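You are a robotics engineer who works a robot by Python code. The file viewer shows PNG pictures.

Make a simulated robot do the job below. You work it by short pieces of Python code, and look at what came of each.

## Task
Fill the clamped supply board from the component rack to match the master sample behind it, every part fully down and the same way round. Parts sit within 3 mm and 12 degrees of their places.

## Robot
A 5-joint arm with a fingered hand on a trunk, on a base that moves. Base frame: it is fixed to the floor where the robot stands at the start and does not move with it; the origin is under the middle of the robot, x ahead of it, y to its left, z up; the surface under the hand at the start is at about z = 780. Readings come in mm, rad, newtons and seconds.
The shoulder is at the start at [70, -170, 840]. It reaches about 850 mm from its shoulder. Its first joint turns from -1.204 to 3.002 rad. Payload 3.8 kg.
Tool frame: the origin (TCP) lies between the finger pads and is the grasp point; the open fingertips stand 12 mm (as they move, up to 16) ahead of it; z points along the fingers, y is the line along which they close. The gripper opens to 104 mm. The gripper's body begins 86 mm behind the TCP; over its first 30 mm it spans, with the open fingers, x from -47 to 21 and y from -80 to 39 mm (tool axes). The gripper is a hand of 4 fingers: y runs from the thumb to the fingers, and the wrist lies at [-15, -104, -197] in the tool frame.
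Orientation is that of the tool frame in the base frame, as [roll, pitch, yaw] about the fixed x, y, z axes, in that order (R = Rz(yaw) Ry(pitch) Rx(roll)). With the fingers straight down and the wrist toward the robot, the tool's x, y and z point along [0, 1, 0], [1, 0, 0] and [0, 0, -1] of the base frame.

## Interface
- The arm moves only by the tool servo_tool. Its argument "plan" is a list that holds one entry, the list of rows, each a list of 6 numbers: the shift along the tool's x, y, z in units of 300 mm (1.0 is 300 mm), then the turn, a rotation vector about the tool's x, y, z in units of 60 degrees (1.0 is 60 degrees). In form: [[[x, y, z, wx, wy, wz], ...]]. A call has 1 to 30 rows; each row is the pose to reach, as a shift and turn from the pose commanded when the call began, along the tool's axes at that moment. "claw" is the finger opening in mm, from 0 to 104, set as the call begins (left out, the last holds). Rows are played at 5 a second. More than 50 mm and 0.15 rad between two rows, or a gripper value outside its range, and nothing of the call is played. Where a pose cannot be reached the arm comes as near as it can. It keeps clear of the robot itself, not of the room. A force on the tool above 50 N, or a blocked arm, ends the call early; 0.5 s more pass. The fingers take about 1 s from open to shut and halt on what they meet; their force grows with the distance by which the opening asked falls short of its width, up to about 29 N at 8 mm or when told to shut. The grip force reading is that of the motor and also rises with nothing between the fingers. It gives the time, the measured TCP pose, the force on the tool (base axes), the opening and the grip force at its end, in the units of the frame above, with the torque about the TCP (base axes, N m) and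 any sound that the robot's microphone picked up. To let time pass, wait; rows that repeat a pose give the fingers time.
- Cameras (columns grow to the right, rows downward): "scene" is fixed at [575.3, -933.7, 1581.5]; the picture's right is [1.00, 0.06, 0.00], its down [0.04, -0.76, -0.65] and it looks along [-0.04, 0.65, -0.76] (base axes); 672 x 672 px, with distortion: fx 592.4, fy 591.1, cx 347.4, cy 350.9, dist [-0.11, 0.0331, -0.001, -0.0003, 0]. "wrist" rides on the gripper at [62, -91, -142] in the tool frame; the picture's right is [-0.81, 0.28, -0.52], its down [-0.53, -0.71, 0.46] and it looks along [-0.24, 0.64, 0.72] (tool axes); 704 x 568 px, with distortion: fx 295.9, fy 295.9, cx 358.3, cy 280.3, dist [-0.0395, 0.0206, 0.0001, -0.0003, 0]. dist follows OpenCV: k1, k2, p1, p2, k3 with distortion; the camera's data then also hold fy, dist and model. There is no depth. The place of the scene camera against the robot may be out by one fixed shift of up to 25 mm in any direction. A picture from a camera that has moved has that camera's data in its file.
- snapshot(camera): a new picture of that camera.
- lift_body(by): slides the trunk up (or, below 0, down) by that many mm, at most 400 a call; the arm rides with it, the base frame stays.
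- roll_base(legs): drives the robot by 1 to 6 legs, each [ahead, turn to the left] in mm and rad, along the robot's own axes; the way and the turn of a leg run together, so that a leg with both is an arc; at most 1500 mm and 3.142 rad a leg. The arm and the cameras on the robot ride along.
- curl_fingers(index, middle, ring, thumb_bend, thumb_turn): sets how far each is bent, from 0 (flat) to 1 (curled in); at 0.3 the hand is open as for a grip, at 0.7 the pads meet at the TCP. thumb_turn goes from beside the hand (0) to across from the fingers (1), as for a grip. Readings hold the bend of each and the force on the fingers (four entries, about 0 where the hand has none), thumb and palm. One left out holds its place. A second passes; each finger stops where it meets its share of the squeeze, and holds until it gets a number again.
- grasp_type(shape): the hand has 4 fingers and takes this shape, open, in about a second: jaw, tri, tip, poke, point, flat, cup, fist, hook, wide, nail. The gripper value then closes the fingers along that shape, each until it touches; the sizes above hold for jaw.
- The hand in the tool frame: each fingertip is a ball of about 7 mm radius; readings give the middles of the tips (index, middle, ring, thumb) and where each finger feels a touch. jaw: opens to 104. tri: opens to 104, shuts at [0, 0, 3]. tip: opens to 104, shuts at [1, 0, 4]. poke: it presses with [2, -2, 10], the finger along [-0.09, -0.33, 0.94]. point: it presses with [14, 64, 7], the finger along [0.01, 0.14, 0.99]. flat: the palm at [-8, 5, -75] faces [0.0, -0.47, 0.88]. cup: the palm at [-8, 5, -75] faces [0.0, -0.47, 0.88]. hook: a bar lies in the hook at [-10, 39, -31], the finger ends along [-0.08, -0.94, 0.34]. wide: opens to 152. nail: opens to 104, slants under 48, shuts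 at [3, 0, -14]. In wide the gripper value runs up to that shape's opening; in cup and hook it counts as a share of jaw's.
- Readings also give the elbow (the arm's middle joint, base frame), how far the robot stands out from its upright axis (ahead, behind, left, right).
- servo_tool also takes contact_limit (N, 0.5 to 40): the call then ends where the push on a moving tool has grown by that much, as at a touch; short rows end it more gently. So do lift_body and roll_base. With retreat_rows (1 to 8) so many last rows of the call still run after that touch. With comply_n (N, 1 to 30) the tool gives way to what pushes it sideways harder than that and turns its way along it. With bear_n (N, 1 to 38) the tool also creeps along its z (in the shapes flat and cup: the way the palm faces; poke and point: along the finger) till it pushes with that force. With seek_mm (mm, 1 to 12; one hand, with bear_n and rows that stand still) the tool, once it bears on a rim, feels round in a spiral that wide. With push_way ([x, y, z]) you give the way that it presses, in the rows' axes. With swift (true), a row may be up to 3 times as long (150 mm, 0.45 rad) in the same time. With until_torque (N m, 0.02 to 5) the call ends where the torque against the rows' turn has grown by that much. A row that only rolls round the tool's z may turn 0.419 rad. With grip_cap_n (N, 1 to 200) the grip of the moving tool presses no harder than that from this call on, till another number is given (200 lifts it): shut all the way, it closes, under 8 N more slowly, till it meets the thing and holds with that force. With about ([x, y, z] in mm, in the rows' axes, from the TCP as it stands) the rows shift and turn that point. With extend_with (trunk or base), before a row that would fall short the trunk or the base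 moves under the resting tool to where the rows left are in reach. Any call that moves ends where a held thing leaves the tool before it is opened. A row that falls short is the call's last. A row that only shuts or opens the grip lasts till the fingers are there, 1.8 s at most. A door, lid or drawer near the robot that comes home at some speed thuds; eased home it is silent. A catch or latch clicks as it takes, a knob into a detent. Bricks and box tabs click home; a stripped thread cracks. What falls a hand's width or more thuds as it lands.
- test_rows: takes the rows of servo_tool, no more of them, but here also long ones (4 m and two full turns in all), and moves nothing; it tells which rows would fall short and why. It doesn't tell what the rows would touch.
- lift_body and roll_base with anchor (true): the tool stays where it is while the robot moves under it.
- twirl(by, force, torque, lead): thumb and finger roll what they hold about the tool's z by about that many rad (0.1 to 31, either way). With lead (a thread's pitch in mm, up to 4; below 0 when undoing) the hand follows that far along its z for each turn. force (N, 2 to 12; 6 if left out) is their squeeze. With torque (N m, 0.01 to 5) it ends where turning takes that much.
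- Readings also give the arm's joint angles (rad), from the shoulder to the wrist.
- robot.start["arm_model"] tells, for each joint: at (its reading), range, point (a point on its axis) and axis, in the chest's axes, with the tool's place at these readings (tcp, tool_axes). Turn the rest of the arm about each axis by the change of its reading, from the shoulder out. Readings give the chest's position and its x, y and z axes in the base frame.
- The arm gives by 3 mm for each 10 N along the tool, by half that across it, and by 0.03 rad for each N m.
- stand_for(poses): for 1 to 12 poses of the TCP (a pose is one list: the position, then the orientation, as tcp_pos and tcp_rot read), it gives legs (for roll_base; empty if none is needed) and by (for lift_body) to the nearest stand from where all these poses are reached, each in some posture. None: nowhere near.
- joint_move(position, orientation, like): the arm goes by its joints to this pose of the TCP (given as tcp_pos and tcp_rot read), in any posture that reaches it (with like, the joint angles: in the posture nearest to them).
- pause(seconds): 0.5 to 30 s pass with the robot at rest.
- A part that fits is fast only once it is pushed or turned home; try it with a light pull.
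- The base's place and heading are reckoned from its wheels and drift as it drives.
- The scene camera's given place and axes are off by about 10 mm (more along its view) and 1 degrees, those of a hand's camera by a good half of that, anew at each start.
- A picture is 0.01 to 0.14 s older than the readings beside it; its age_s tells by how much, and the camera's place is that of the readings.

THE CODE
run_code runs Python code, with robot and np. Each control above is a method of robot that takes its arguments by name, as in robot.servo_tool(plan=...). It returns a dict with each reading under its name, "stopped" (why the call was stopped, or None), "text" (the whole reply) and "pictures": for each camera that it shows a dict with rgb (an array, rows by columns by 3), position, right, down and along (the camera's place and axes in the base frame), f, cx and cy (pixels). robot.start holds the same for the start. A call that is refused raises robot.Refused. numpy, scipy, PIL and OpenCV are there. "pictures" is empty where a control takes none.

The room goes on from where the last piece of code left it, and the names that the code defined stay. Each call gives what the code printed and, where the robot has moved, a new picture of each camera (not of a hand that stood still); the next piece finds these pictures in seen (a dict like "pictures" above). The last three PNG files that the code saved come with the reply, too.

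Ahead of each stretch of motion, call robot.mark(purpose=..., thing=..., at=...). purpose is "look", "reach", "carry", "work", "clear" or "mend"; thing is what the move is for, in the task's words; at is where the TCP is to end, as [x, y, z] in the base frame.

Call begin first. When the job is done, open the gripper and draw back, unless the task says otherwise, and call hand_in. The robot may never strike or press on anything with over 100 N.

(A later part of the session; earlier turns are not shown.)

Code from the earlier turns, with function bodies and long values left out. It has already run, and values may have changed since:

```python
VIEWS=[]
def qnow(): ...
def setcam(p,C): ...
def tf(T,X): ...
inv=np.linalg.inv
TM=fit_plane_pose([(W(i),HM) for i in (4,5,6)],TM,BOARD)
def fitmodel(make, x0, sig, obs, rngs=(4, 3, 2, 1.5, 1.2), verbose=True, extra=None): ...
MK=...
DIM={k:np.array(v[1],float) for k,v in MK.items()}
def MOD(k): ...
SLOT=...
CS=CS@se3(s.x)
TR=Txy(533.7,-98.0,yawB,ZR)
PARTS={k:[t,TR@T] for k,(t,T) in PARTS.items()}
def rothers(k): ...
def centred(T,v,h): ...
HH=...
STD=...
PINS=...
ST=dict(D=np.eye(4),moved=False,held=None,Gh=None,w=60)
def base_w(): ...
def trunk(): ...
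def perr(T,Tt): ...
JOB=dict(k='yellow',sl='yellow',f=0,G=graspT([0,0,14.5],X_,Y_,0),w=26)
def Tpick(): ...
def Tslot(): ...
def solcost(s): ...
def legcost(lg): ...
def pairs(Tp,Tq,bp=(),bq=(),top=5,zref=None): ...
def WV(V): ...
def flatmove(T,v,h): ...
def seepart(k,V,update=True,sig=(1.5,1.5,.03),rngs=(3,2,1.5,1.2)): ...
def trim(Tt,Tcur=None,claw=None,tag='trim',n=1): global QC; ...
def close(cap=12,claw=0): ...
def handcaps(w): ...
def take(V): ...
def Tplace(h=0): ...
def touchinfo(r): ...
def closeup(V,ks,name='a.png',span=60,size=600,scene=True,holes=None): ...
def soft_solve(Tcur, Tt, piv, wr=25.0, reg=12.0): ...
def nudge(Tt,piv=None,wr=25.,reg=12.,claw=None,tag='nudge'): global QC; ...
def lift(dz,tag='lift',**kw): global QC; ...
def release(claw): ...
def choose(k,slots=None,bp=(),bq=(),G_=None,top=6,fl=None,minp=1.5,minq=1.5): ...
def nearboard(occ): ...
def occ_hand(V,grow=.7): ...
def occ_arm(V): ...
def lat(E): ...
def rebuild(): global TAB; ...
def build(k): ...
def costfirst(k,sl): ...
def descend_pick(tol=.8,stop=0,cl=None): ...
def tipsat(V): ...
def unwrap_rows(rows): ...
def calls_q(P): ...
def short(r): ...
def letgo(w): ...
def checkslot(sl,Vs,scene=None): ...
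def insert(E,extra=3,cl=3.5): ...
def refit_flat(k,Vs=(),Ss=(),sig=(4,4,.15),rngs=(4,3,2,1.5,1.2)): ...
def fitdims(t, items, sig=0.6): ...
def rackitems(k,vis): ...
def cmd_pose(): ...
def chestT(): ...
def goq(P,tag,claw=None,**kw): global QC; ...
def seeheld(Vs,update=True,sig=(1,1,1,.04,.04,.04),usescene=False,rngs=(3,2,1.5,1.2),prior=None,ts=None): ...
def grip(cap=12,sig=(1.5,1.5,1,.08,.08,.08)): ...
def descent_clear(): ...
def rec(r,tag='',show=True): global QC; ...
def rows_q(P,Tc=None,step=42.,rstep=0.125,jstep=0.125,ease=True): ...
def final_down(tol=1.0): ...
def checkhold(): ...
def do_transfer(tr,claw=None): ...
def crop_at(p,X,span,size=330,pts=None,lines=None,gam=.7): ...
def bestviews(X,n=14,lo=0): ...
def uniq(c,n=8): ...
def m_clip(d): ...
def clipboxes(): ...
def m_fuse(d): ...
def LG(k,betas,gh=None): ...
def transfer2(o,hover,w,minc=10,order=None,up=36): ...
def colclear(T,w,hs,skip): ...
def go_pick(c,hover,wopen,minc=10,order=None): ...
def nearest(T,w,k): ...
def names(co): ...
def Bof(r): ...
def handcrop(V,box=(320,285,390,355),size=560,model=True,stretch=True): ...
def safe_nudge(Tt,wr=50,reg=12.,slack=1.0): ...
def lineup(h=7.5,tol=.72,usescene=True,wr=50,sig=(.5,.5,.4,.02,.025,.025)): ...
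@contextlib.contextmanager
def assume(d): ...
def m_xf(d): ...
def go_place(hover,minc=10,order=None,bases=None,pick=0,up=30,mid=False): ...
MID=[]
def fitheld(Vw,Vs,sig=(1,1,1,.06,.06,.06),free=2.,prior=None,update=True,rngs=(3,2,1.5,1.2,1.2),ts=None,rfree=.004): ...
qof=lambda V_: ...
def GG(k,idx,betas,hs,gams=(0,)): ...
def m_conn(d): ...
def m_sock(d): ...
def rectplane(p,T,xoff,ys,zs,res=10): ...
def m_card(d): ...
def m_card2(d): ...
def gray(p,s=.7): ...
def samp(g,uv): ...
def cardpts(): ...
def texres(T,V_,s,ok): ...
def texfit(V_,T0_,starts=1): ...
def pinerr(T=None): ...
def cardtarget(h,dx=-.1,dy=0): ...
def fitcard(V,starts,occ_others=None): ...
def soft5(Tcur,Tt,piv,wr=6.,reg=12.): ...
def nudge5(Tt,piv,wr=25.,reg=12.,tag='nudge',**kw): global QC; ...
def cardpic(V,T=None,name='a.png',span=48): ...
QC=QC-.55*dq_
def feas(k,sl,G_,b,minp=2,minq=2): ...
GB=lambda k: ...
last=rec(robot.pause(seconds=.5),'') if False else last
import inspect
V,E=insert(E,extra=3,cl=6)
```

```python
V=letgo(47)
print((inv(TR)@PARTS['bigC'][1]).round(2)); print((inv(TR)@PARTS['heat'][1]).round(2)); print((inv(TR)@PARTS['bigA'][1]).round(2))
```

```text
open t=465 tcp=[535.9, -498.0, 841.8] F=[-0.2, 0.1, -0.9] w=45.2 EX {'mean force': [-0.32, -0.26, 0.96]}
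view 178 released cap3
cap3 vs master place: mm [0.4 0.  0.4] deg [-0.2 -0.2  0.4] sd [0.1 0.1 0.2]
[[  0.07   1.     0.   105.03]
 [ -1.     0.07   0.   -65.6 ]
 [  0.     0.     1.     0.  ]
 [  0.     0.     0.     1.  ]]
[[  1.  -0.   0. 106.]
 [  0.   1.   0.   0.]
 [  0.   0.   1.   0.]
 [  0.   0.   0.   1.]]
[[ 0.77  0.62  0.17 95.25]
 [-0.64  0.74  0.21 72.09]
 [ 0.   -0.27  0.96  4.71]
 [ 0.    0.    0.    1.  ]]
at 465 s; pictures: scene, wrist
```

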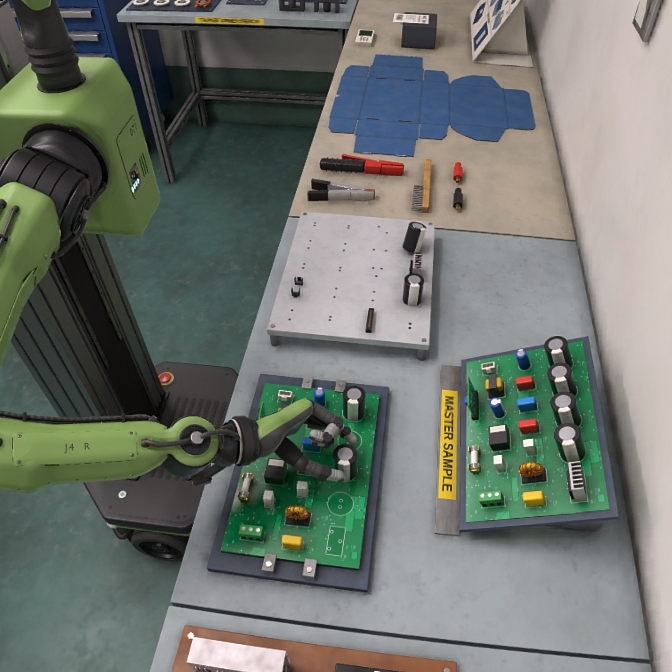

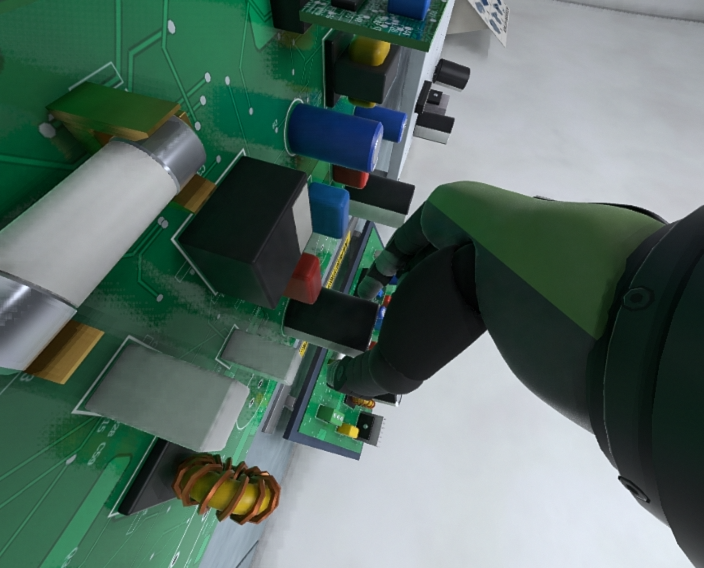

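```python
def refit6(k,Vs=(),Ss=(),sig=(2,2,1.5,.08,.08,.1),rngs=(3,2,1.5,1.2),update=True):
    t,T=PARTS[k]; pr=MOD(t); oth=rothers(k); obs=[dict(p=WV(V),occ=occ_hand(V,1.5),others=oth) for V in Vs]+[dict(p=setcam(V['s'],CS),occ=occ_arm(V),others=oth,rs=.7) for V in Ss]
    x,sd,_=fitmodel(lambda x:(pr,[centred(T,x,HH[t])]*len(obs)),np.zeros(6),sig,obs,rngs,False)
    print(k,'moved mm',x[:3].round(2),'deg',np.degrees(x[3:]).round(1),'sd',sd[:3].round(2))
    if update: PARTS[k][1]=centred(T,x,HH[t])
refit6('bigC',[],[V,VIEWS[177]],update=False)
refit6('bigC',[VIEWS[175],VIEWS[176],V],[V,VIEWS[177]],update=False)
closeup(V,['bigC'],span=45)
print(STD['big'])
ch=choose('bigC',['cap2'],G_=GG('bigC',range(len(STD['big'])),(-20,0,15,30),(0,)),top=10)
```

```text
bigC moved mm [-0.43  0.05 -0.76] deg [ 0.3 -0.3  1.2] sd [1.17 0.17 1.12]
bigC moved mm [ 0.6   0.27 -0.28] deg [ 0.8 -0.2  0.6] sd [0.15 0.1  0.12]
[(array([1., 0., 0.]), 35, 42, 0), (array([0.5 , 0.87, 0.  ]), 35, 42, 0), (array([0., 1., 0.]), 35, 42, 0), (array([-0.5 ,  0.87,  0.  ]), 35, 42, 0)]
0 c11.1 (3, 1, -20, 0, 0) cap2 f0 clr table 20.0 / bigT 14.0 | [  51. -139.] h30 [-0.73  2.09  1.93 -0.02  2.32] z1155 -> [  51. -139.] h6 [-0.79  1.97  1.67  0.43  1.93] z1154
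1 c11.4 (1, -1, 30, 0, 0) cap2 f0 clr table 20.0 / bigT 13.5 | [  51. -139.] h36 [-0.81  2.08  1.54  0.99  0.23] z1147 -> [  51. -139.] h9 [-1.    2.21  1.3   1.34 -0.12] z1127
2 c12.5 (3, 1, 0, 0, 0) cap2 f0 clr table 20.0 / bigT 20.0 | [  51. -139.] h30 [-0.92  2.38  2.04 -0.45  2.36] z1199 -> [  51. -139.] h6 [-0.85  2.02  1.9  -0.09  1.74] z1195
3 c13.4 (2, 1, -20, 0, 0) cap2 f0 clr table 20.0 / bigT 9.8 | [  51. -139.] h33 [-0.91  2.13  2.1  -0.63  2.78] z1208 -> [  51. -139.] h6 [-0.81  1.86  1.9  -0.15  2.21] z1194
4 c14.9 (2, 1, 30, 0, 0) cap2 f0 clr table 20.0 / pcb 20.0 | [  51. -139.] h54 [-0.22  0.83  1.99 -1.8   0.93] z1282 -> [  51. -139.] h24 [-0.49  0.96  2.04 -1.34  0.86] z1285
5 c16.2 (3, 1, 30, 0, 0) cap2 f0 clr heat 18.7 / bigB 11.0 | [  51. -139.] h39 [-0.04  0.62  2.16 -1.56  0.18] z1228 -> [  51. -139.] h15 [-0.82  1.66  2.18 -0.88  1.16] z1217
6 c16.4 (1, 1, 15, 0, 0) cap2 f0 clr table 20.0 / bigB 18.0 | [  51. -139.] h54 [-0.14  0.67  1.67 -1.69  1.41] z1376 -> [  51. -139.] h24 [-0.32  0.73  1.75 -1.35  1.18] z1363
7 c16.5 (1, 1, -20, 0, 0) cap2 f0 clr table 20.0 / bigT 7.8 | [  51. -139.] h30 [ 0.02  0.46  2.08 -1.52  1.28] z1251 -> [  51. -139.] h15 [-0.9   1.6   2.02 -0.72  2.46] z1255
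8 c16.8 (1, 1, 30, 0, 0) cap2 f0 clr table 20.0 / bigB 13.4 | [  51. -139.] h60 [-0.1   0.7   1.52 -1.85  1.29] z1372 -> [  51. -139.] h36 [-0.43  0.79  1.64 -1.5   1.27] z1377
9 c18.2 (1, 1, 0, 0, 0) cap2 f0 clr table 20.0 / pcb 20.0 | [  51. -139.] h45 [-0.12  0.64  1.88 -1.62  1.42] z1330 -> [  51. -139.] h6 [-0.07  0.46  1.73 -1.19  0.83] z1353
at 465 s; pictures: a.png
```

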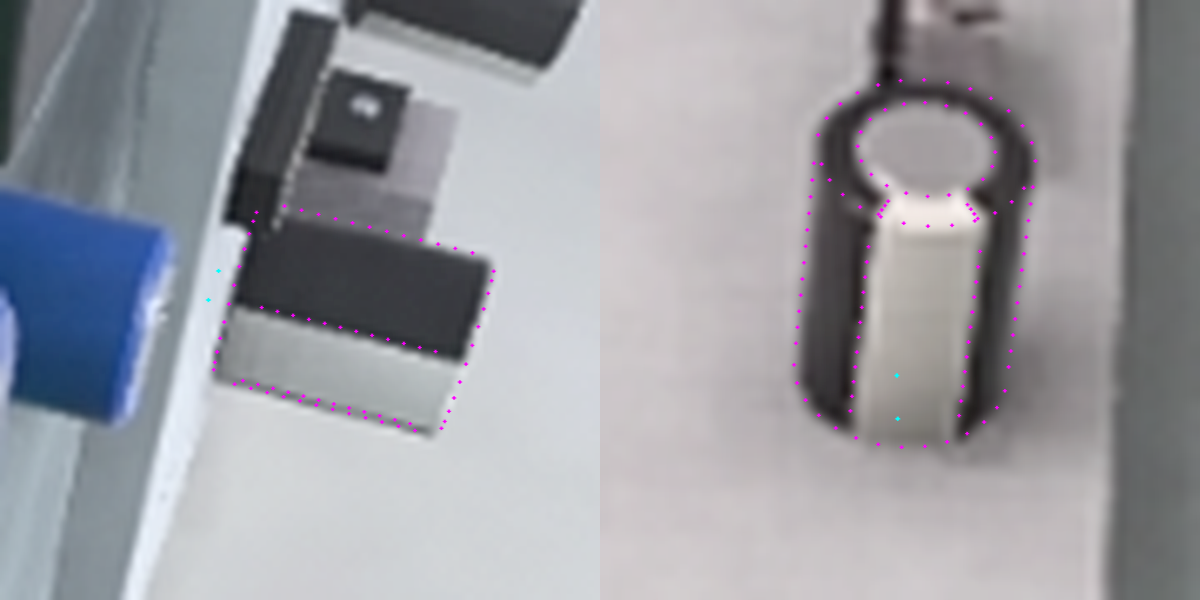

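```python
for up in (50,70,90):
    for od in ('ab','ba'):
        try:
            tr=transfer2(ch[0]['o'],40,48,15,od,up); print('   ->',od,up,tr['zt'],tr['down'])
        except Exception as e: print(od,up,e)
print(np.array(tr['P']).round(2)); print(trunk())
```

```text
transfer: trunk +64 to 1195, hover 40, order ab, clear (27.5, 'bigC', 40) rows 21 max tcp z 913
   -> ab 50 1194.9870520495963 0
transfer: trunk +64 to 1195, hover 40, order ba, clear (21.7, 'bigC', 10) rows 21 max tcp z 913
   -> ba 50 1194.9870520495963 0
transfer: trunk +70 to 1200, hover 46, order ab, clear (32.6, 'bigC', 40) rows 21 max tcp z 918
   -> ab 70 1200.5 0
transfer: trunk +70 to 1200, hover 46, order ba, clear (27.2, 'bigC', 10) rows 21 max tcp z 918
   -> ba 70 1200.5 0
transfer: trunk +90 to 1220, hover 66, order ab, clear (51.7, 'bigC', 40) rows 21 max tcp z 938
   -> ab 90 1220.5 25.512947950403714
transfer: trunk +90 to 1220, hover 66, order ba, clear (47.1, 'bigC', 10) rows 21 max tcp z 938
   -> ba 90 1220.5 25.512947950403714
[[-0.5   1.37  1.99  0.04 -0.14]
 [-0.51  1.44  2.    0.01  0.11]
 [-0.52  1.52  2.01 -0.01  0.36]
 [-0.54  1.59  2.01 -0.03  0.61]
 [-0.56  1.67  2.01 -0.05  0.86]
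 [-0.58  1.74  2.   -0.06  1.11]
 [-0.6   1.81  1.99 -0.06  1.36]
 [-0.63  1.89  1.98 -0.06  1.6 ]
 [-0.66  1.96  1.96 -0.06  1.84]
 [-0.69  2.03  1.95 -0.04  2.08]
 [-0.73  2.09  1.93 -0.02  2.32]]
1130.5
at 465 s; pictures: none, as the robot has not moved
```

```python
try:
    V=go_pick(ch[0],62,48,15,'ab')
    checkslot('cap3',[],[V]); refit6('bigC',[V],[V]); print(perr(ST['T'],Tpick()))
    closeup(V,['bigC'],span=70)
except Exception as e:
    print('ERR',e); print(last['text'][:600]); print(qnow(),QC,trunk(),base_w())
```

```text
transfer: trunk +86 to 1217, hover 62, order ab, clear (48.3, 'bigC', 40) rows 21 max tcp z 935
lift t=467 tcp=[537.3, -498.4, 927.3] F=[-0.2, -0.5, 1.3] w=45.4
arm t=471 tcp=[528.4, -467.0, 930.9] F=[-0.9, 0.2, 1.0] w=46.3
roll t=473 tcp=[632.1, -162.7, 931.5] F=[1.3, -1.2, -0.3] w=46.3
view 179 hover bigC
loc: rack 16 board 0 med 0.04 px; shift [0.1 7.5 0.9] rot [0.01 0.04 0.8 ] tcp [ 637.1 -167.3  932.2]
err mm [ 1.23  3.21 60.7 ] deg [-0.16  0.05  0.65]
cap3 vs master place: mm [-0.4 -0.1 -0.4] deg [-0.   0.1  1.1] sd [0.9 0.2 1.5]
bigC moved mm [-0.01 -0.16 -0.14] deg [-0.2 -0.2  1.7] sd [0.15 0.12 0.3 ]
err mm [ 1.27  3.1  60.84] deg [ 0.04 -0.19 -1.05]
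at 473 s; pictures: scene, wrist, a.png
```

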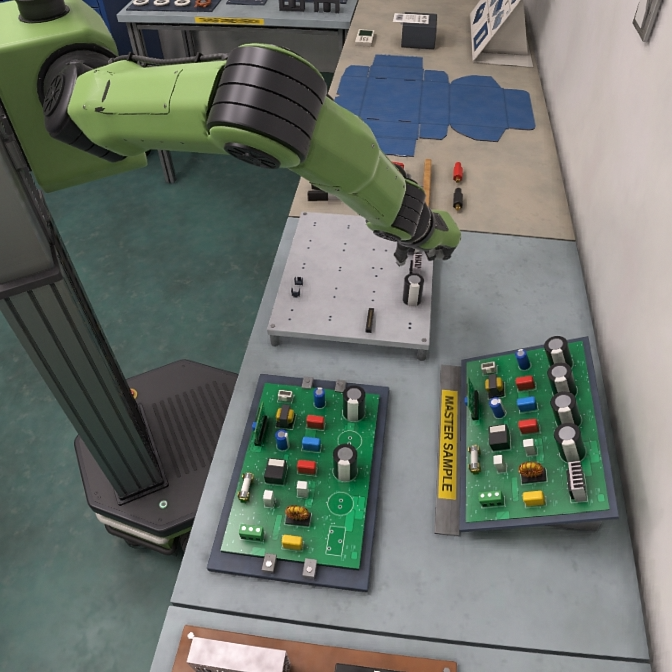

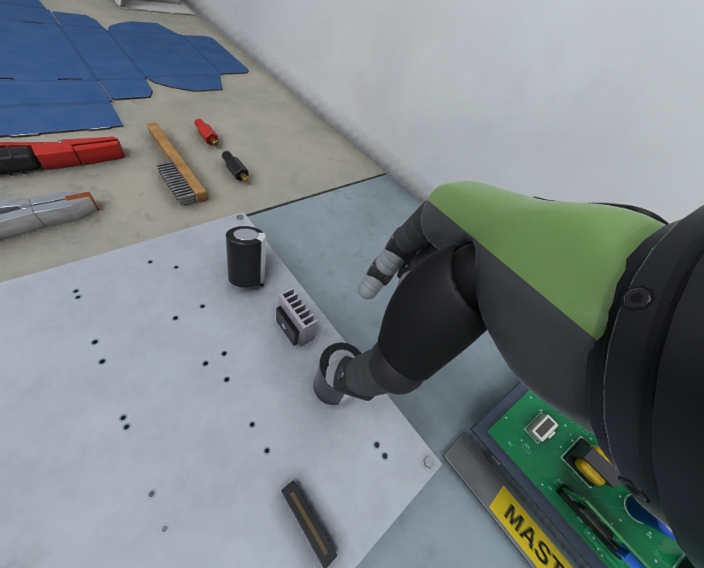

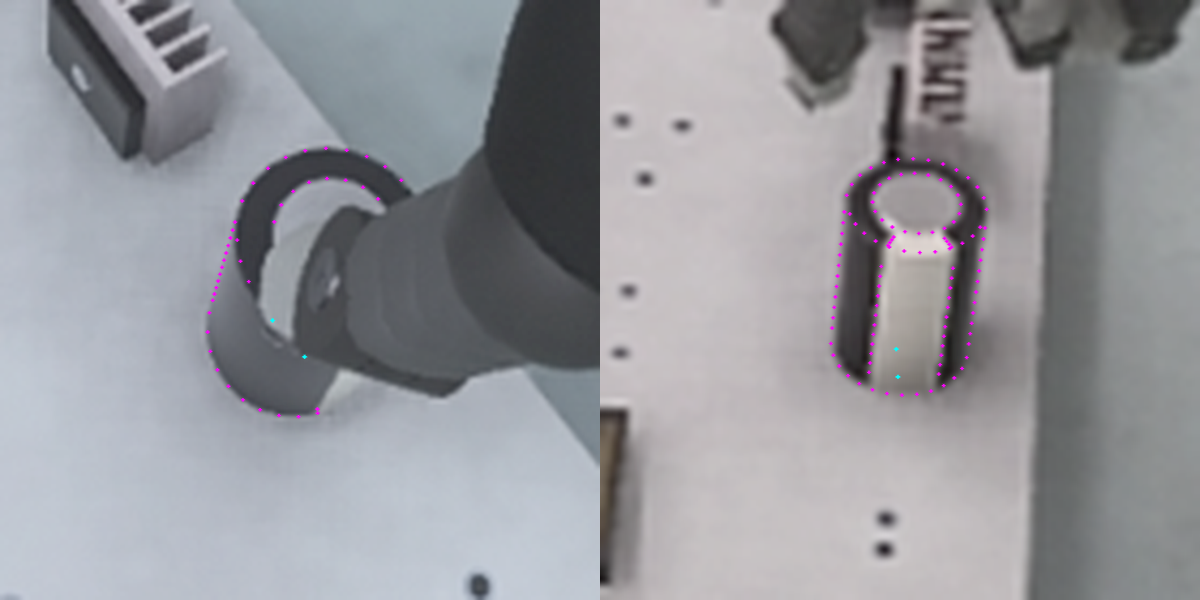

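```python
print({k:round(float(v),1) for k,v in colclear(Tpick(),46,np.arange(0,60,5),[]).items() if v<30})
V=descend_pick(stop=0,cl=3)
e=ST['T'][:3,3]-Tpick()[:3,3]
if not last['stopped'] and np.abs(e).max()<1.8:
    V=grip(16); print(last['finger forces'],last['gripper_width'])
closeup(V,['bigC'],span=90)
```

```text
{'table': 20.0, 'rack': 20.0, 'heat': 24.0, 'bigC': 5.2}
nudge dq [-4.3, -10.5, -10.8, 22.3, -23.1] got [-1.0, -14.0, -10.0, 21.0, -26.0] dz -58.0 F [-0.9, -1.4, 0.3] 
down t=478 tcp=[631.6, -166.1, 872.2] F=[-0.6, -0.4, 0.8] w=46.3
view 180 at bigC
loc: rack 15 board 0 med 0.09 px; shift [-0.1 -0.2 -0.3] rot [ 0.01  0.07 -0.08] tcp [ 636.6 -171.   872.1]
err mm [ 0.77 -0.63  0.72] deg [ 0.05 -0.24 -0.08]
   tips in part frame [[-15.3, 28.0, 41.9], [17.0, -26.4, 43.2]] above rack [41.6 43.2] ff [0.1, 0.1, 0.0, 0.0, 0.0, 0.0]
close t=479 tcp=[631.7, -166.1, 872.3] F=[0.2, 0.4, 0.7] w=27.2 EX {'mean force': [0.13, 0.07, -0.04]}
   tips [-0.5, 20.4, 3.6] [0.4, -23.4, 2.8] ff [15.8, 0.0, 0.0, 0.1, 15.2, 0.0] bend [0.59, 0.97, 0.99, 0.59, 1.0]
view 181 grip bigC
   n [56, 51] med px 0.16 inl 0.93
   in hand moved [-0.43 -1.18 -0.56] [-1.   0.6  0.2] sd [0.15 0.27 0.38] [0.4 0.2 0.8] gap [ 0.24 -0.25]
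   tips in part frame [[-10.1, 19.8, 41.8], [11.5, -18.3, 43.4]] above rack [42.3 43.4] ff [15.8, 0.0, 0.0, 0.1, 15.2, 0.0]
[15.8, 0.0, 0.0, 0.1, 15.2, 0.0] 27.2
at 479 s; pictures: scene, wrist, a.png
```

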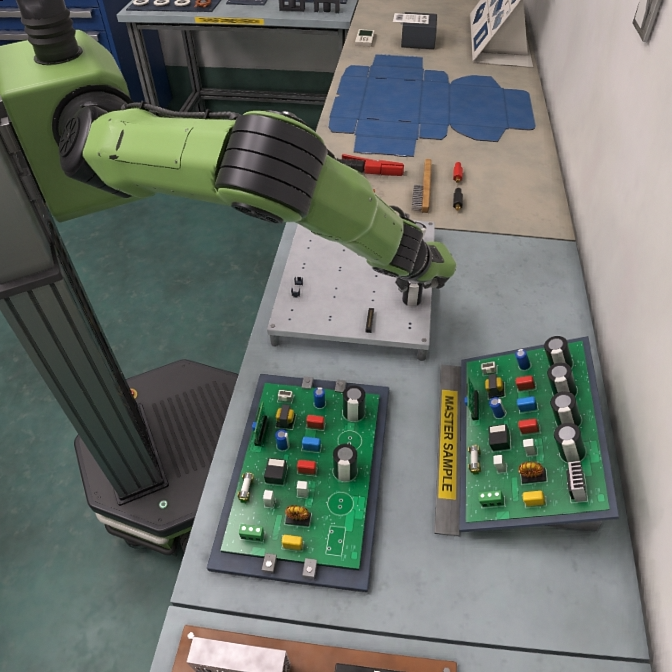

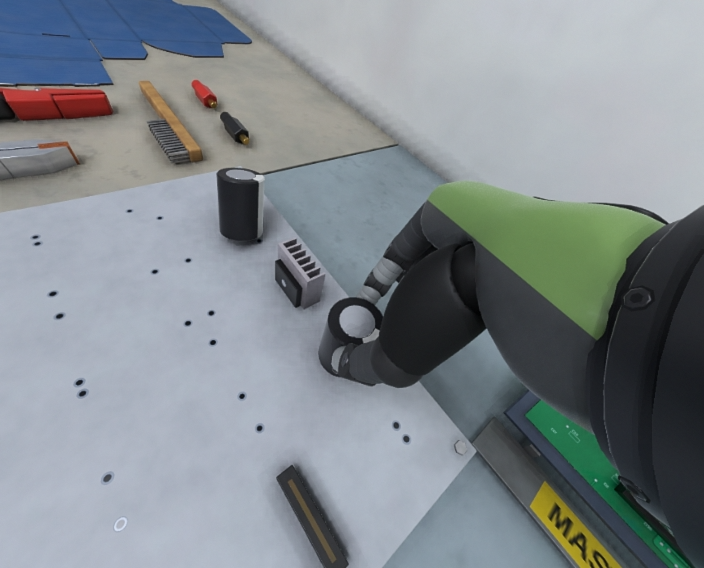

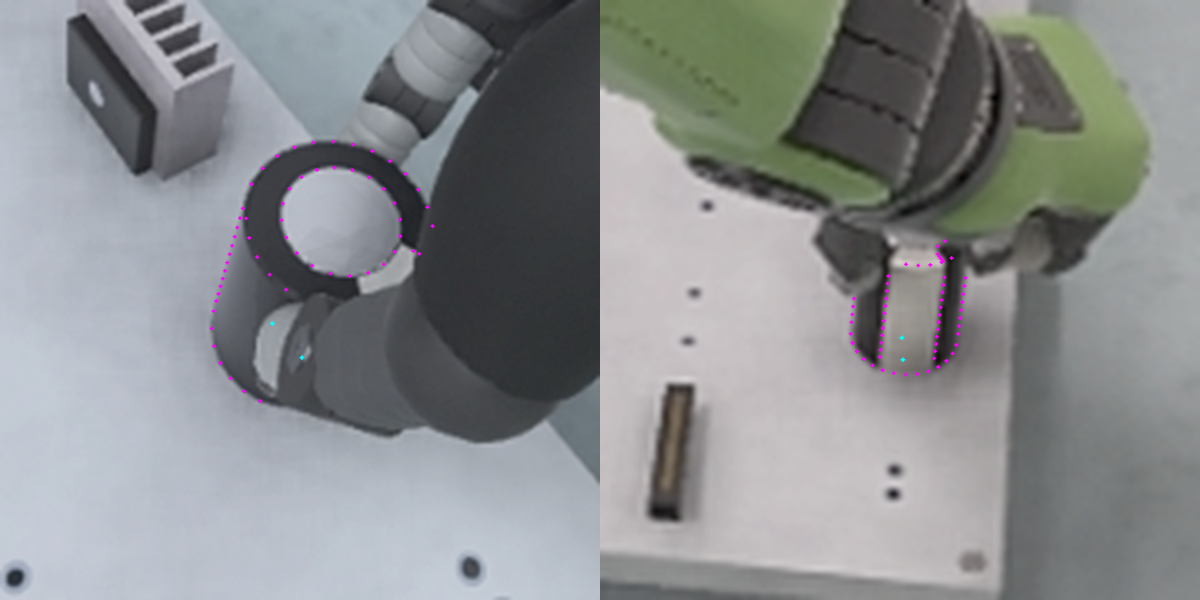

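```python
JOB['ts']=1.5
try:
    V=go_place(26,12,None,up=45,mid=True)
    seeheld([V],True,usescene=True,sig=(1,1,1,.05,.05,.05)); E=pinerr(); tipsat(V)
    PARTS['bigC'][1]=ST['T']@inv(ST['Gh'])
    closeup(V,['bigC'],span=90,holes=True)
except Exception as e:
    print('ERR',e); print(last['text'][:600]); print(qnow(),QC,trunk(),base_w())
```

```text
0 c3.7 base [  51. -140.] h6 q [-0.79  1.99  1.67  0.43  1.93] z1154 dq0.048 dz14 [[0.0, -0.42]]
1 c3.9 base [  51. -140.] h9 q [-0.84  1.9   1.64  0.41  1.87] z1186 dq0.047 dz13 [[0.0, -0.37]]
transfer: trunk +55 to 1213, hover 59, order ba, clear (15.7, 'bigB', 33) rows 5 max tcp z 927
   column {'table': 20.0, 'rack': 20.0}
lift t=481 tcp=[630.4, -166.2, 926.3] F=[0.1, -0.6, -0.5] w=27.1
view 182 mid lifted
roll t=482 tcp=[569.4, -399.4, 926.0] F=[0.1, -0.2, -1.4] w=27.1
view 183 mid turned
arm t=484 tcp=[543.7, -448.4, 903.6] F=[0.8, 0.2, -1.3] w=27.1
view 184 mid high
lower t=485 tcp=[544.3, -449.3, 869.2] F=[-0.7, 0.0, -0.3] w=27.1
view 185 hover slot cap2
loc: rack 20 board 77 med 0.08 px; shift [-2.9 -4.9  0.3] rot [ 0.04  0.02 -0.57] tcp [ 546.6 -457.5  870.2]
   n [55, 14] med px 0.18 inl 0.83
   in hand moved [ 0.   -0.06 -0.09] [ 0.3 -0.9  0. ] sd [0.17 0.3  0.41] [0.4 0.3 1. ] gap [ 0.3  -0.31]
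   pins off (slot frame) [[0.23, 2.48, 24.3], [0.23, 2.47, 24.5]] tilt/yaw [ 0.3 -1.1 -0.1]
   tips in part frame [[-10.2, 19.8, 41.8], [11.4, -18.3, 43.2]] above rack [40.1 41.6] ff [15.4, 0.0, 0.0, 0.0, 15.4, 0.0]
at 485 s; pictures: scene, wrist, a.png
```

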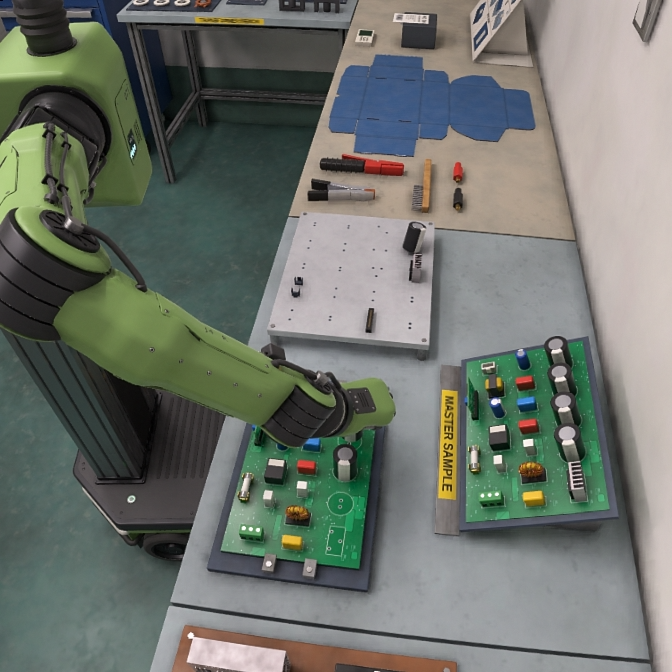

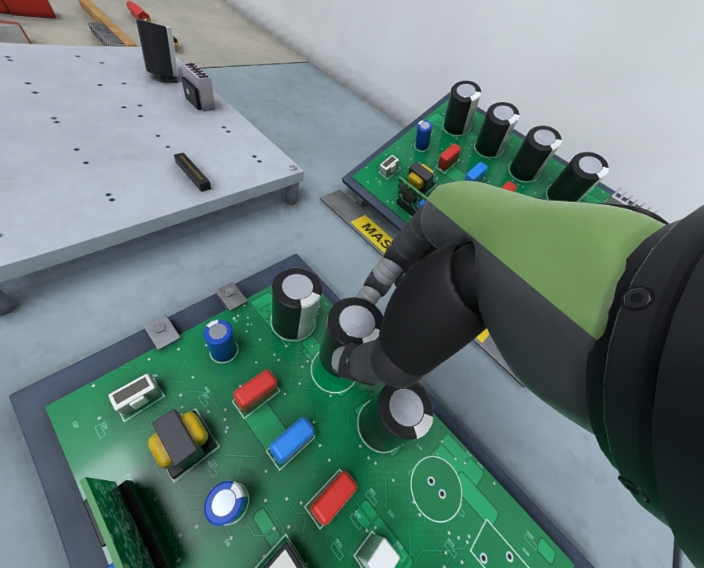

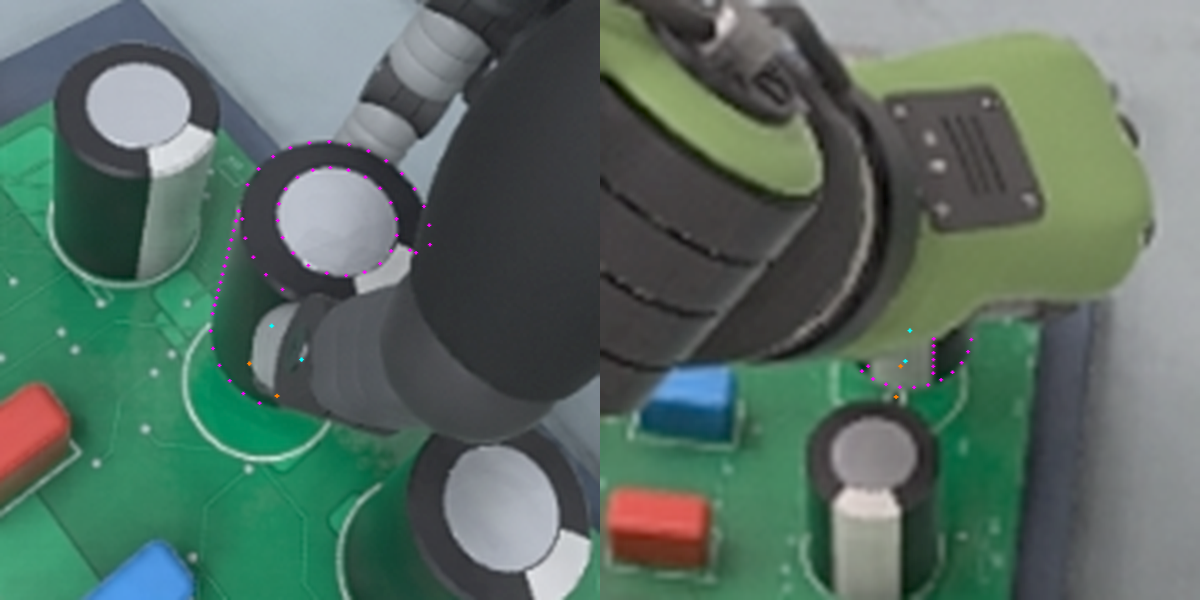

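```python
Gs=ST['Gh'].copy()
fitheld([V]+MID[:1],[MID[0],MID[1],V],sig=(1,1,1,.05,.05,.05)); E=pinerr()
```

```text
   n [55, 55, 68, 43, 16] med px 0.14 inl 0.93
   moved [ 0.02 -0.15 -0.13] [-0.3 -0.1  0.7] sd [0.14 0.26 0.37] [0.3 0.2 0.6] gap [ 0.44 -0.45] view shifts [ 0.2  0.1 -0.3 -2.5 -3.2 -2.7  0.1 -0.3 -0.2]
   pins off (slot frame) [[0.32, 2.53, 24.43], [0.31, 2.38, 24.63]] tilt/yaw [ 0.4 -1.1 -0.8]
at 485 s; pictures: none, as the robot has not moved
```

```python
V,E=lineup(sig=(.3,.3,.3,.01,.01,.015))
if lat(E)<.8:
    V,E=insert(E,extra=3,cl=6); print(last.get('heard'),last['stopped'],last['contact_force'])
PARTS['bigC'][1]=ST['T']@inv(ST['Gh'])
closeup(V,['bigC'],span=80,holes=True); tipsat(V)
```

```text
descent clearance {}
nudge dq [3.3, -7.2, -11.5, 33.0, -4.4] got [0.0, -4.0, -14.0, 38.0, -4.0] dz -19.1 F [-0.5, -0.1, -0.3] 
down t=486 tcp=[541.0, -448.2, 854.0] F=[-0.1, 0.0, -0.2] w=27.1
view 186 over cap2
loc: rack 20 board 73 med 0.09 px; shift [-0.1 -0.6  0.2] rot [ 0.04  0.05 -0.04] tcp [ 543.5 -457.9  853.3]
   n [53, 5] med px 0.15 inl 0.88
   in hand moved [ 0.    0.03 -0.01] [ 0.   0.1 -0.3] sd [0.11 0.16 0.22] [0.3 0.2 0.7] gap [ 0.42 -0.43]
   pins off (slot frame) [[0.04, -1.21, 7.65], [0.04, -1.13, 7.66]] tilt/yaw [-0.1 -0.1  0.4]
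nudge dq [2.8, -0.0, -0.1, -1.0, 1.4] got [10.0, -6.0, 0.0, 5.0, -2.0] dz -1.2 F [0.2, -0.4, -0.8] 
view 187 over cap2
   pins off (slot frame) [[-0.67, 0.62, 8.43], [-0.67, 0.69, 8.35]] tilt/yaw [0.3 0.5 0.4]
nudge dq [-2.9, -0.5, -0.9, -0.9, 0.7] got [-5.0, 2.0, 0.0, -1.0, 0.0] dz 0.3 F [0.4, 1.3, -1.2] 
view 188 over cap2
   pins off (slot frame) [[-0.13, -0.12, 7.06], [-0.13, -0.05, 7.02]] tilt/yaw [0.1 0.2 0.4]
insert t=489 tcp=[541.8, -448.3, 846.0] F=[-1.0, -0.4, 1.6] w=27.2 STOPPED: the force on the tool changed by as much as was asked; the commanded p EX {'heard': 'snap'}
view 189 in cap2
   pins off (slot frame) [[0.04, 0.07, -0.02], [0.04, 0.16, -0.07]] tilt/yaw [0.1 0.3 0.5]
   n [47, 0] med px 0.13 inl 0.89
   in hand moved [ 0.22  0.07 -0.01] [ 0.5  0.  -0.7] sd [0.22 0.47 0.6 ] [0.8 0.3 1.1] gap [ 0.36 -0.35]
snap the force on the tool changed by as much as was asked; the commanded pose is now the measured one [-1.0, -0.4, 1.6]
   tips in part frame [[-10.4, 19.8, 41.6], [11.5, -18.1, 43.1]] above rack [15.6 16.9] ff [15.7, 0.0, 0.0, 0.0, 16.6, 0.1]
at 489 s; pictures: scene, wrist, a.png
```

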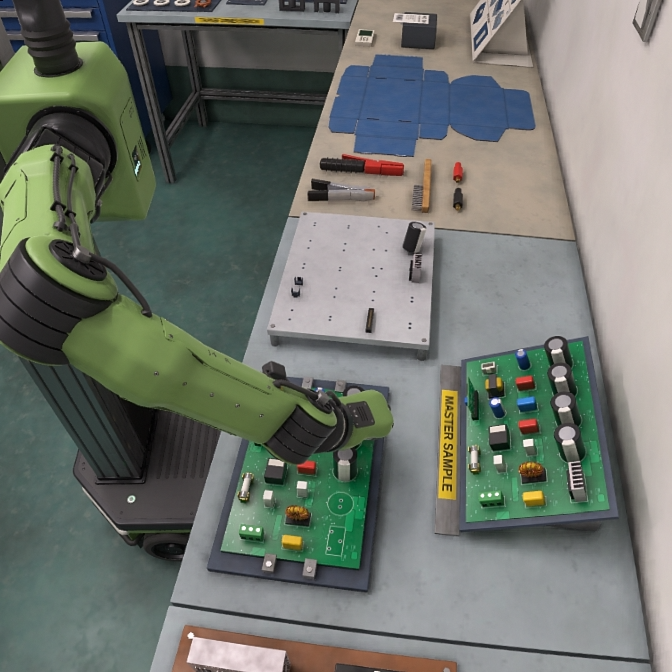

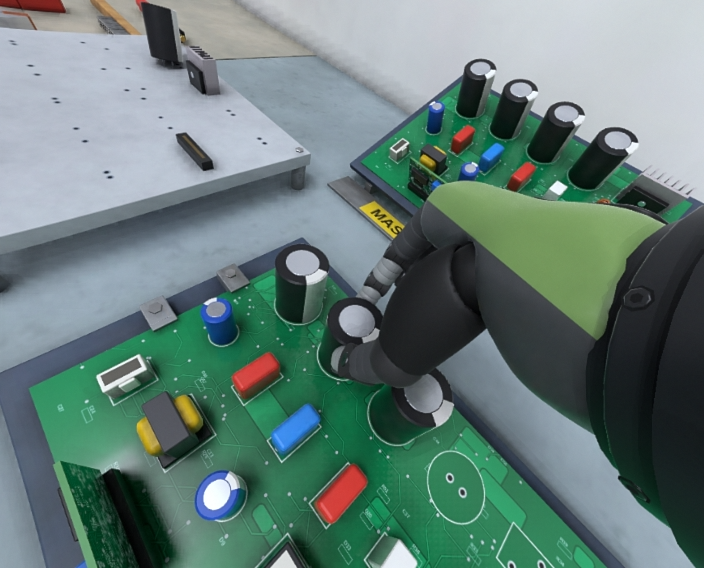

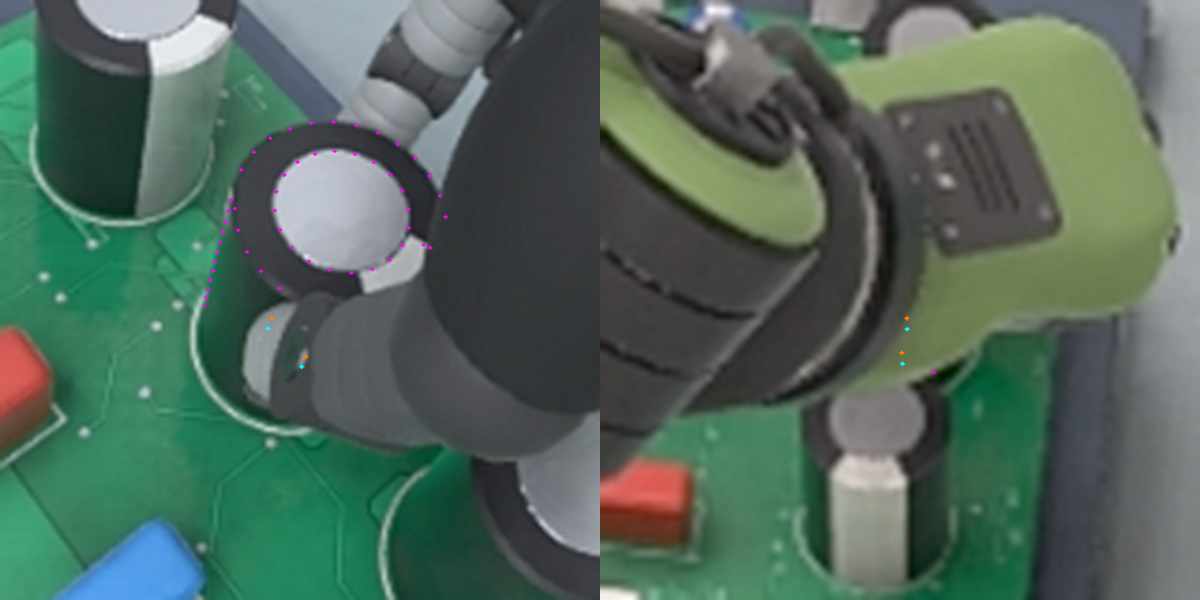

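```python
V=letgo(45)
print(STD['heat'],DIM['heat'],PINS['heat'],HH['heat'])
refit6('heat',[VIEWS[179],VIEWS[180],VIEWS[185]],[V],update=False)
ch=choose('heat',['heat'],G_=GG('heat',(0,),(0,15,30),(33,)),top=8)
closeup(VIEWS[180],['heat'],span=50,scene=False,name='a.png'); closeup(V,['heat'],span=45,name='b.png')
```

```text
open t=491 tcp=[542.7, -448.9, 845.5] F=[0.4, -0.4, 0.0] w=43.9 EX {'mean force': [-0.25, -0.06, 0.91]}
view 190 released cap2
cap2 vs master place: mm [ 0.1 -0.1  0.2] deg [-0.1  0.3 -1.9] sd [0.4 0.6 0.9]
[(array([0., 1., 0.]), 40, 33, 2.5)] [-5.01 10.1  20.07 38.91 -9.65 15.67  0.24 23.42] [(np.float64(-7.458429258678265), np.float64(12.534218509814352)), (np.float64(6.031346590029344), np.float64(-0.03265965216174038)), (np.float64(-7.482027565492771), np.float64(-12.491666064866948))] 20
heat moved mm [-0.09  0.09 -0.03] deg [-0.   0.4 -0.1] sd [0.08 0.12 0.16]
0 c10.4 (0, 1, 15, 33, 0) heat f0 clr bigA 19.2 / pcb 20.0 | [  51. -143.] h39 [-0.75  2.12  1.95 -0.01  1.33] z1164 -> [  51. -143.] h9 [-0.96  1.88  1.1   1.08  0.61] z1167
1 c10.5 (0, 1, 30, 33, 0) heat f0 clr bigA 18.8 / pcb 20.0 | [  51. -143.] h39 [-0.69  2.03  2.14 -0.37  1.1 ] z1150 -> [  51. -143.] h3 [-0.8   1.84  1.31  0.88  0.44] z1143
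2 c11.9 (0, 1, 0, 33, 0) heat f0 clr bigA 19.6 / pcb 20.0 | [  51. -143.] h39 [-0.74  2.18  1.75  0.4   1.55] z1138 -> [  51. -143.] h12 [-1.07  1.97  0.88  1.38  0.82] z1135
at 491 s; pictures: scene, wrist, a.png, b.png
```

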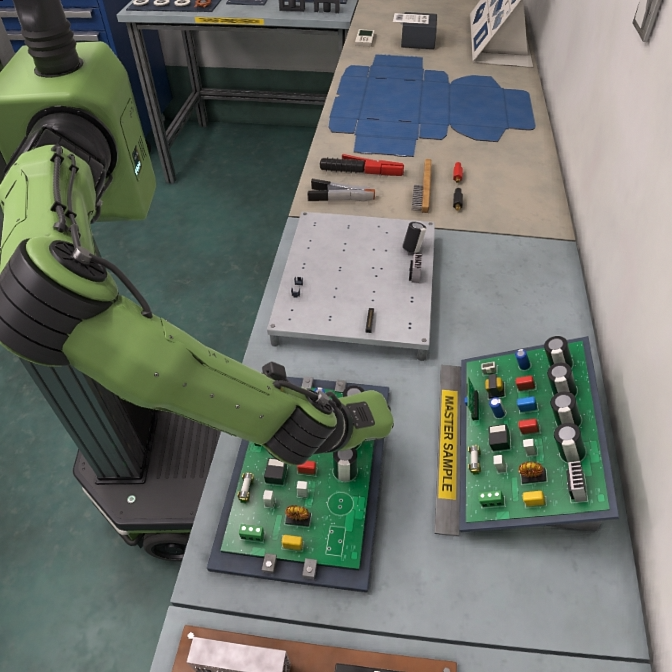

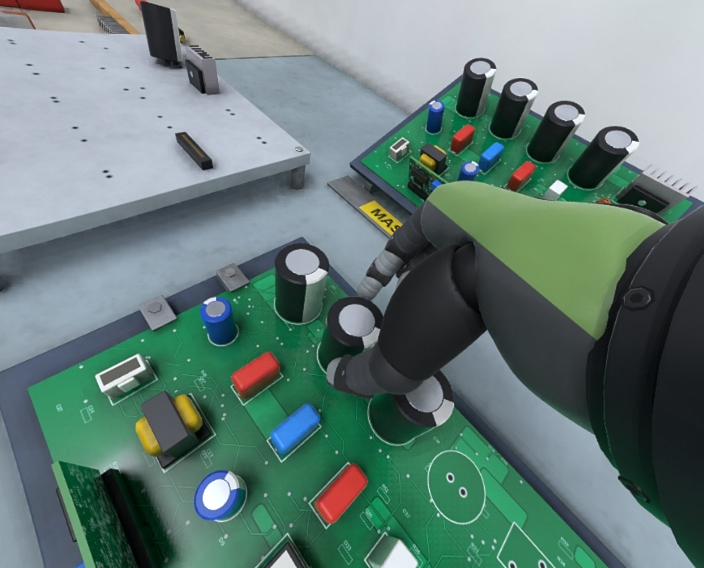

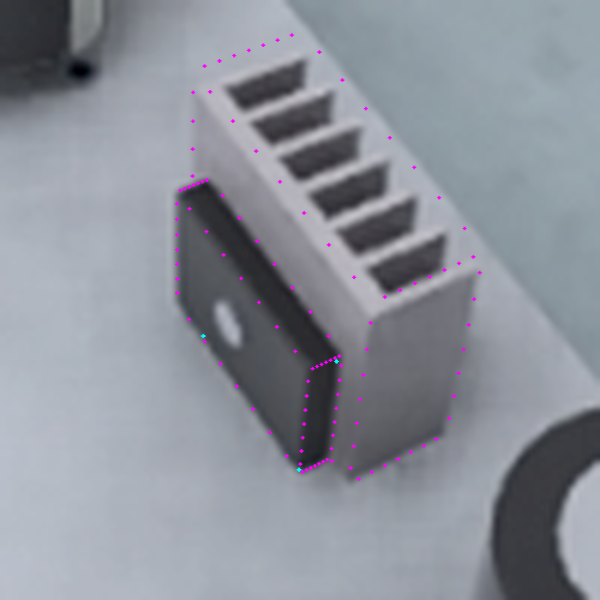

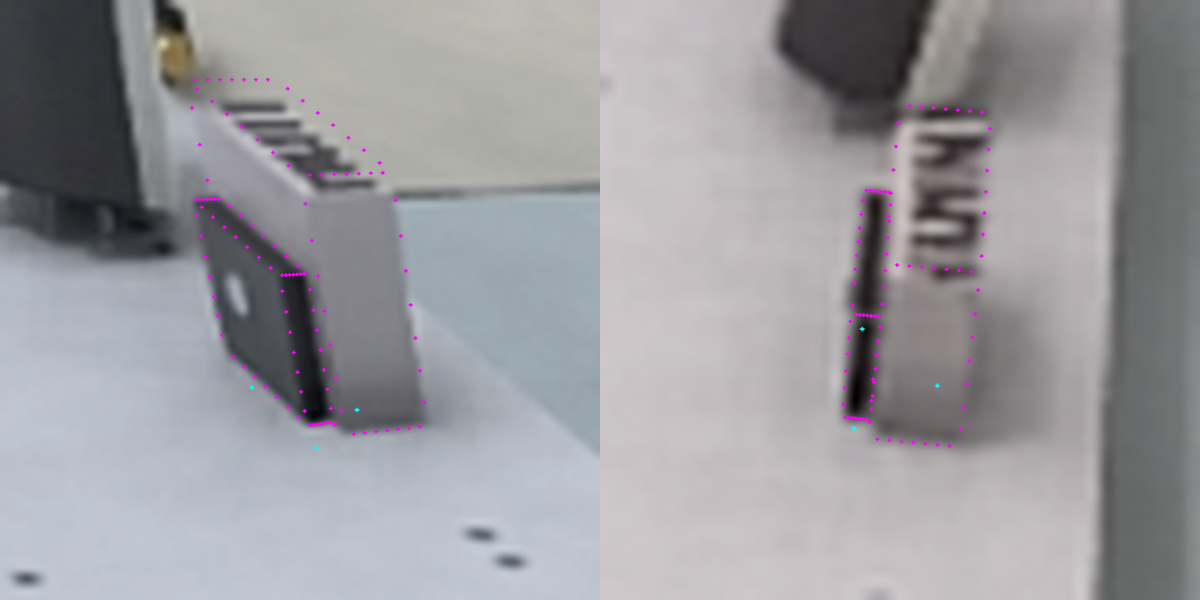

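```python
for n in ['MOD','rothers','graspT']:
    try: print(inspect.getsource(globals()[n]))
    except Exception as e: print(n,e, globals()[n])
print(MK['heat'] if 'heat' in MK else None)
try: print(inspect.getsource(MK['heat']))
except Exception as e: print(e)
print(MOD('heat'))
```

```text
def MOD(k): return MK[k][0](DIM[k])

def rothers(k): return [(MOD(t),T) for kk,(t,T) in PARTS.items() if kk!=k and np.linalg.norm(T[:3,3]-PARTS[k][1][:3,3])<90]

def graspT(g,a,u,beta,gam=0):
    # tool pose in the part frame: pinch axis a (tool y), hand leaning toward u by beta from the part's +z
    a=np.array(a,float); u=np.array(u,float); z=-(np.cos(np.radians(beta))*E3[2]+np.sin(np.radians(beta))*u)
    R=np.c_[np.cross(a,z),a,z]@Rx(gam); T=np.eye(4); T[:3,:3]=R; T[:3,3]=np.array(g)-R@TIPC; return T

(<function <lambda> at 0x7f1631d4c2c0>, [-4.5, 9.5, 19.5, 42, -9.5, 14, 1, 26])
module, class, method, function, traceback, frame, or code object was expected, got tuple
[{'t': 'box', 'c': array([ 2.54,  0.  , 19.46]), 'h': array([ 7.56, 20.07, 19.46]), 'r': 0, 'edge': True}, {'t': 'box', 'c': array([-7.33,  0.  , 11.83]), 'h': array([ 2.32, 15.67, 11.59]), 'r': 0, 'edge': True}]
at 491 s; pictures: none, as the robot has not moved
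```

```python
k='heat'; t,T=PARTS[k]; D0=np.array(DIM[t],float); D0[3]=35.
Vs=[VIEWS[i] for i in (179,180,181,182,185,190)]; Vs=[v for v in Vs if 'T' in v]
oth=rothers(k)
def _o(v): 
    return dict(p=WV(v),occ=occ_hand(v,1.5),others=oth)
Vs=[VIEWS[i] for i in (179,180,185,190)]
obs=[_o(v) for v in Vs]+[dict(p=setcam(V['s'],CS),occ=occ_arm(V),others=oth,rs=.7)]
x,sd,_=fitmodel(lambda x:(MK[t][0](D0+x[:8]),[flatmove(T,x[8:11],HH[t])]*len(obs)),np.zeros(11),np.r_[np.ones(8)*1.5,.15,.15,.01],obs,(3,2,1.5,1.2,1.2),True)
print((D0+x[:8]).round(2),x[8:].round(3),sd.round(2))
Dold=DIM[t].copy(); DIM[t]=D0+x[:8]
closeup(VIEWS[180],['heat'],span=50,scene=False,name='a.png'); closeup(V,['heat'],span=45,name='b.png')
# master's heat sink for comparison
PARTS['_m']=['heat',TM@SLOT['heat'][1]]
cands=bestviews(tf(PARTS['_m'][1],[0,0,20]).ravel(),8)
try: closeup(VIEWS[178],['_m'],span=35,name='c.png')
finally: del PARTS['_m']
```

```text
n [111, 105, 112, 109, 92] med px 0.12 inl 0.91
[-5.16  9.79 20.1  35.93 -9.78 15.64  0.19 23.55] [-0.    0.05 -0.  ] [0.16 0.2  0.08 0.12 0.16 0.11 0.19 0.14 0.15 0.08 0.  ]
[(403, 6), (442, 7), (446, 132), (455, 8), (461, 98), (468, 174), (468, 110), (468, 109)]
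at 491 s; pictures: a.png, b.png, c.png
```

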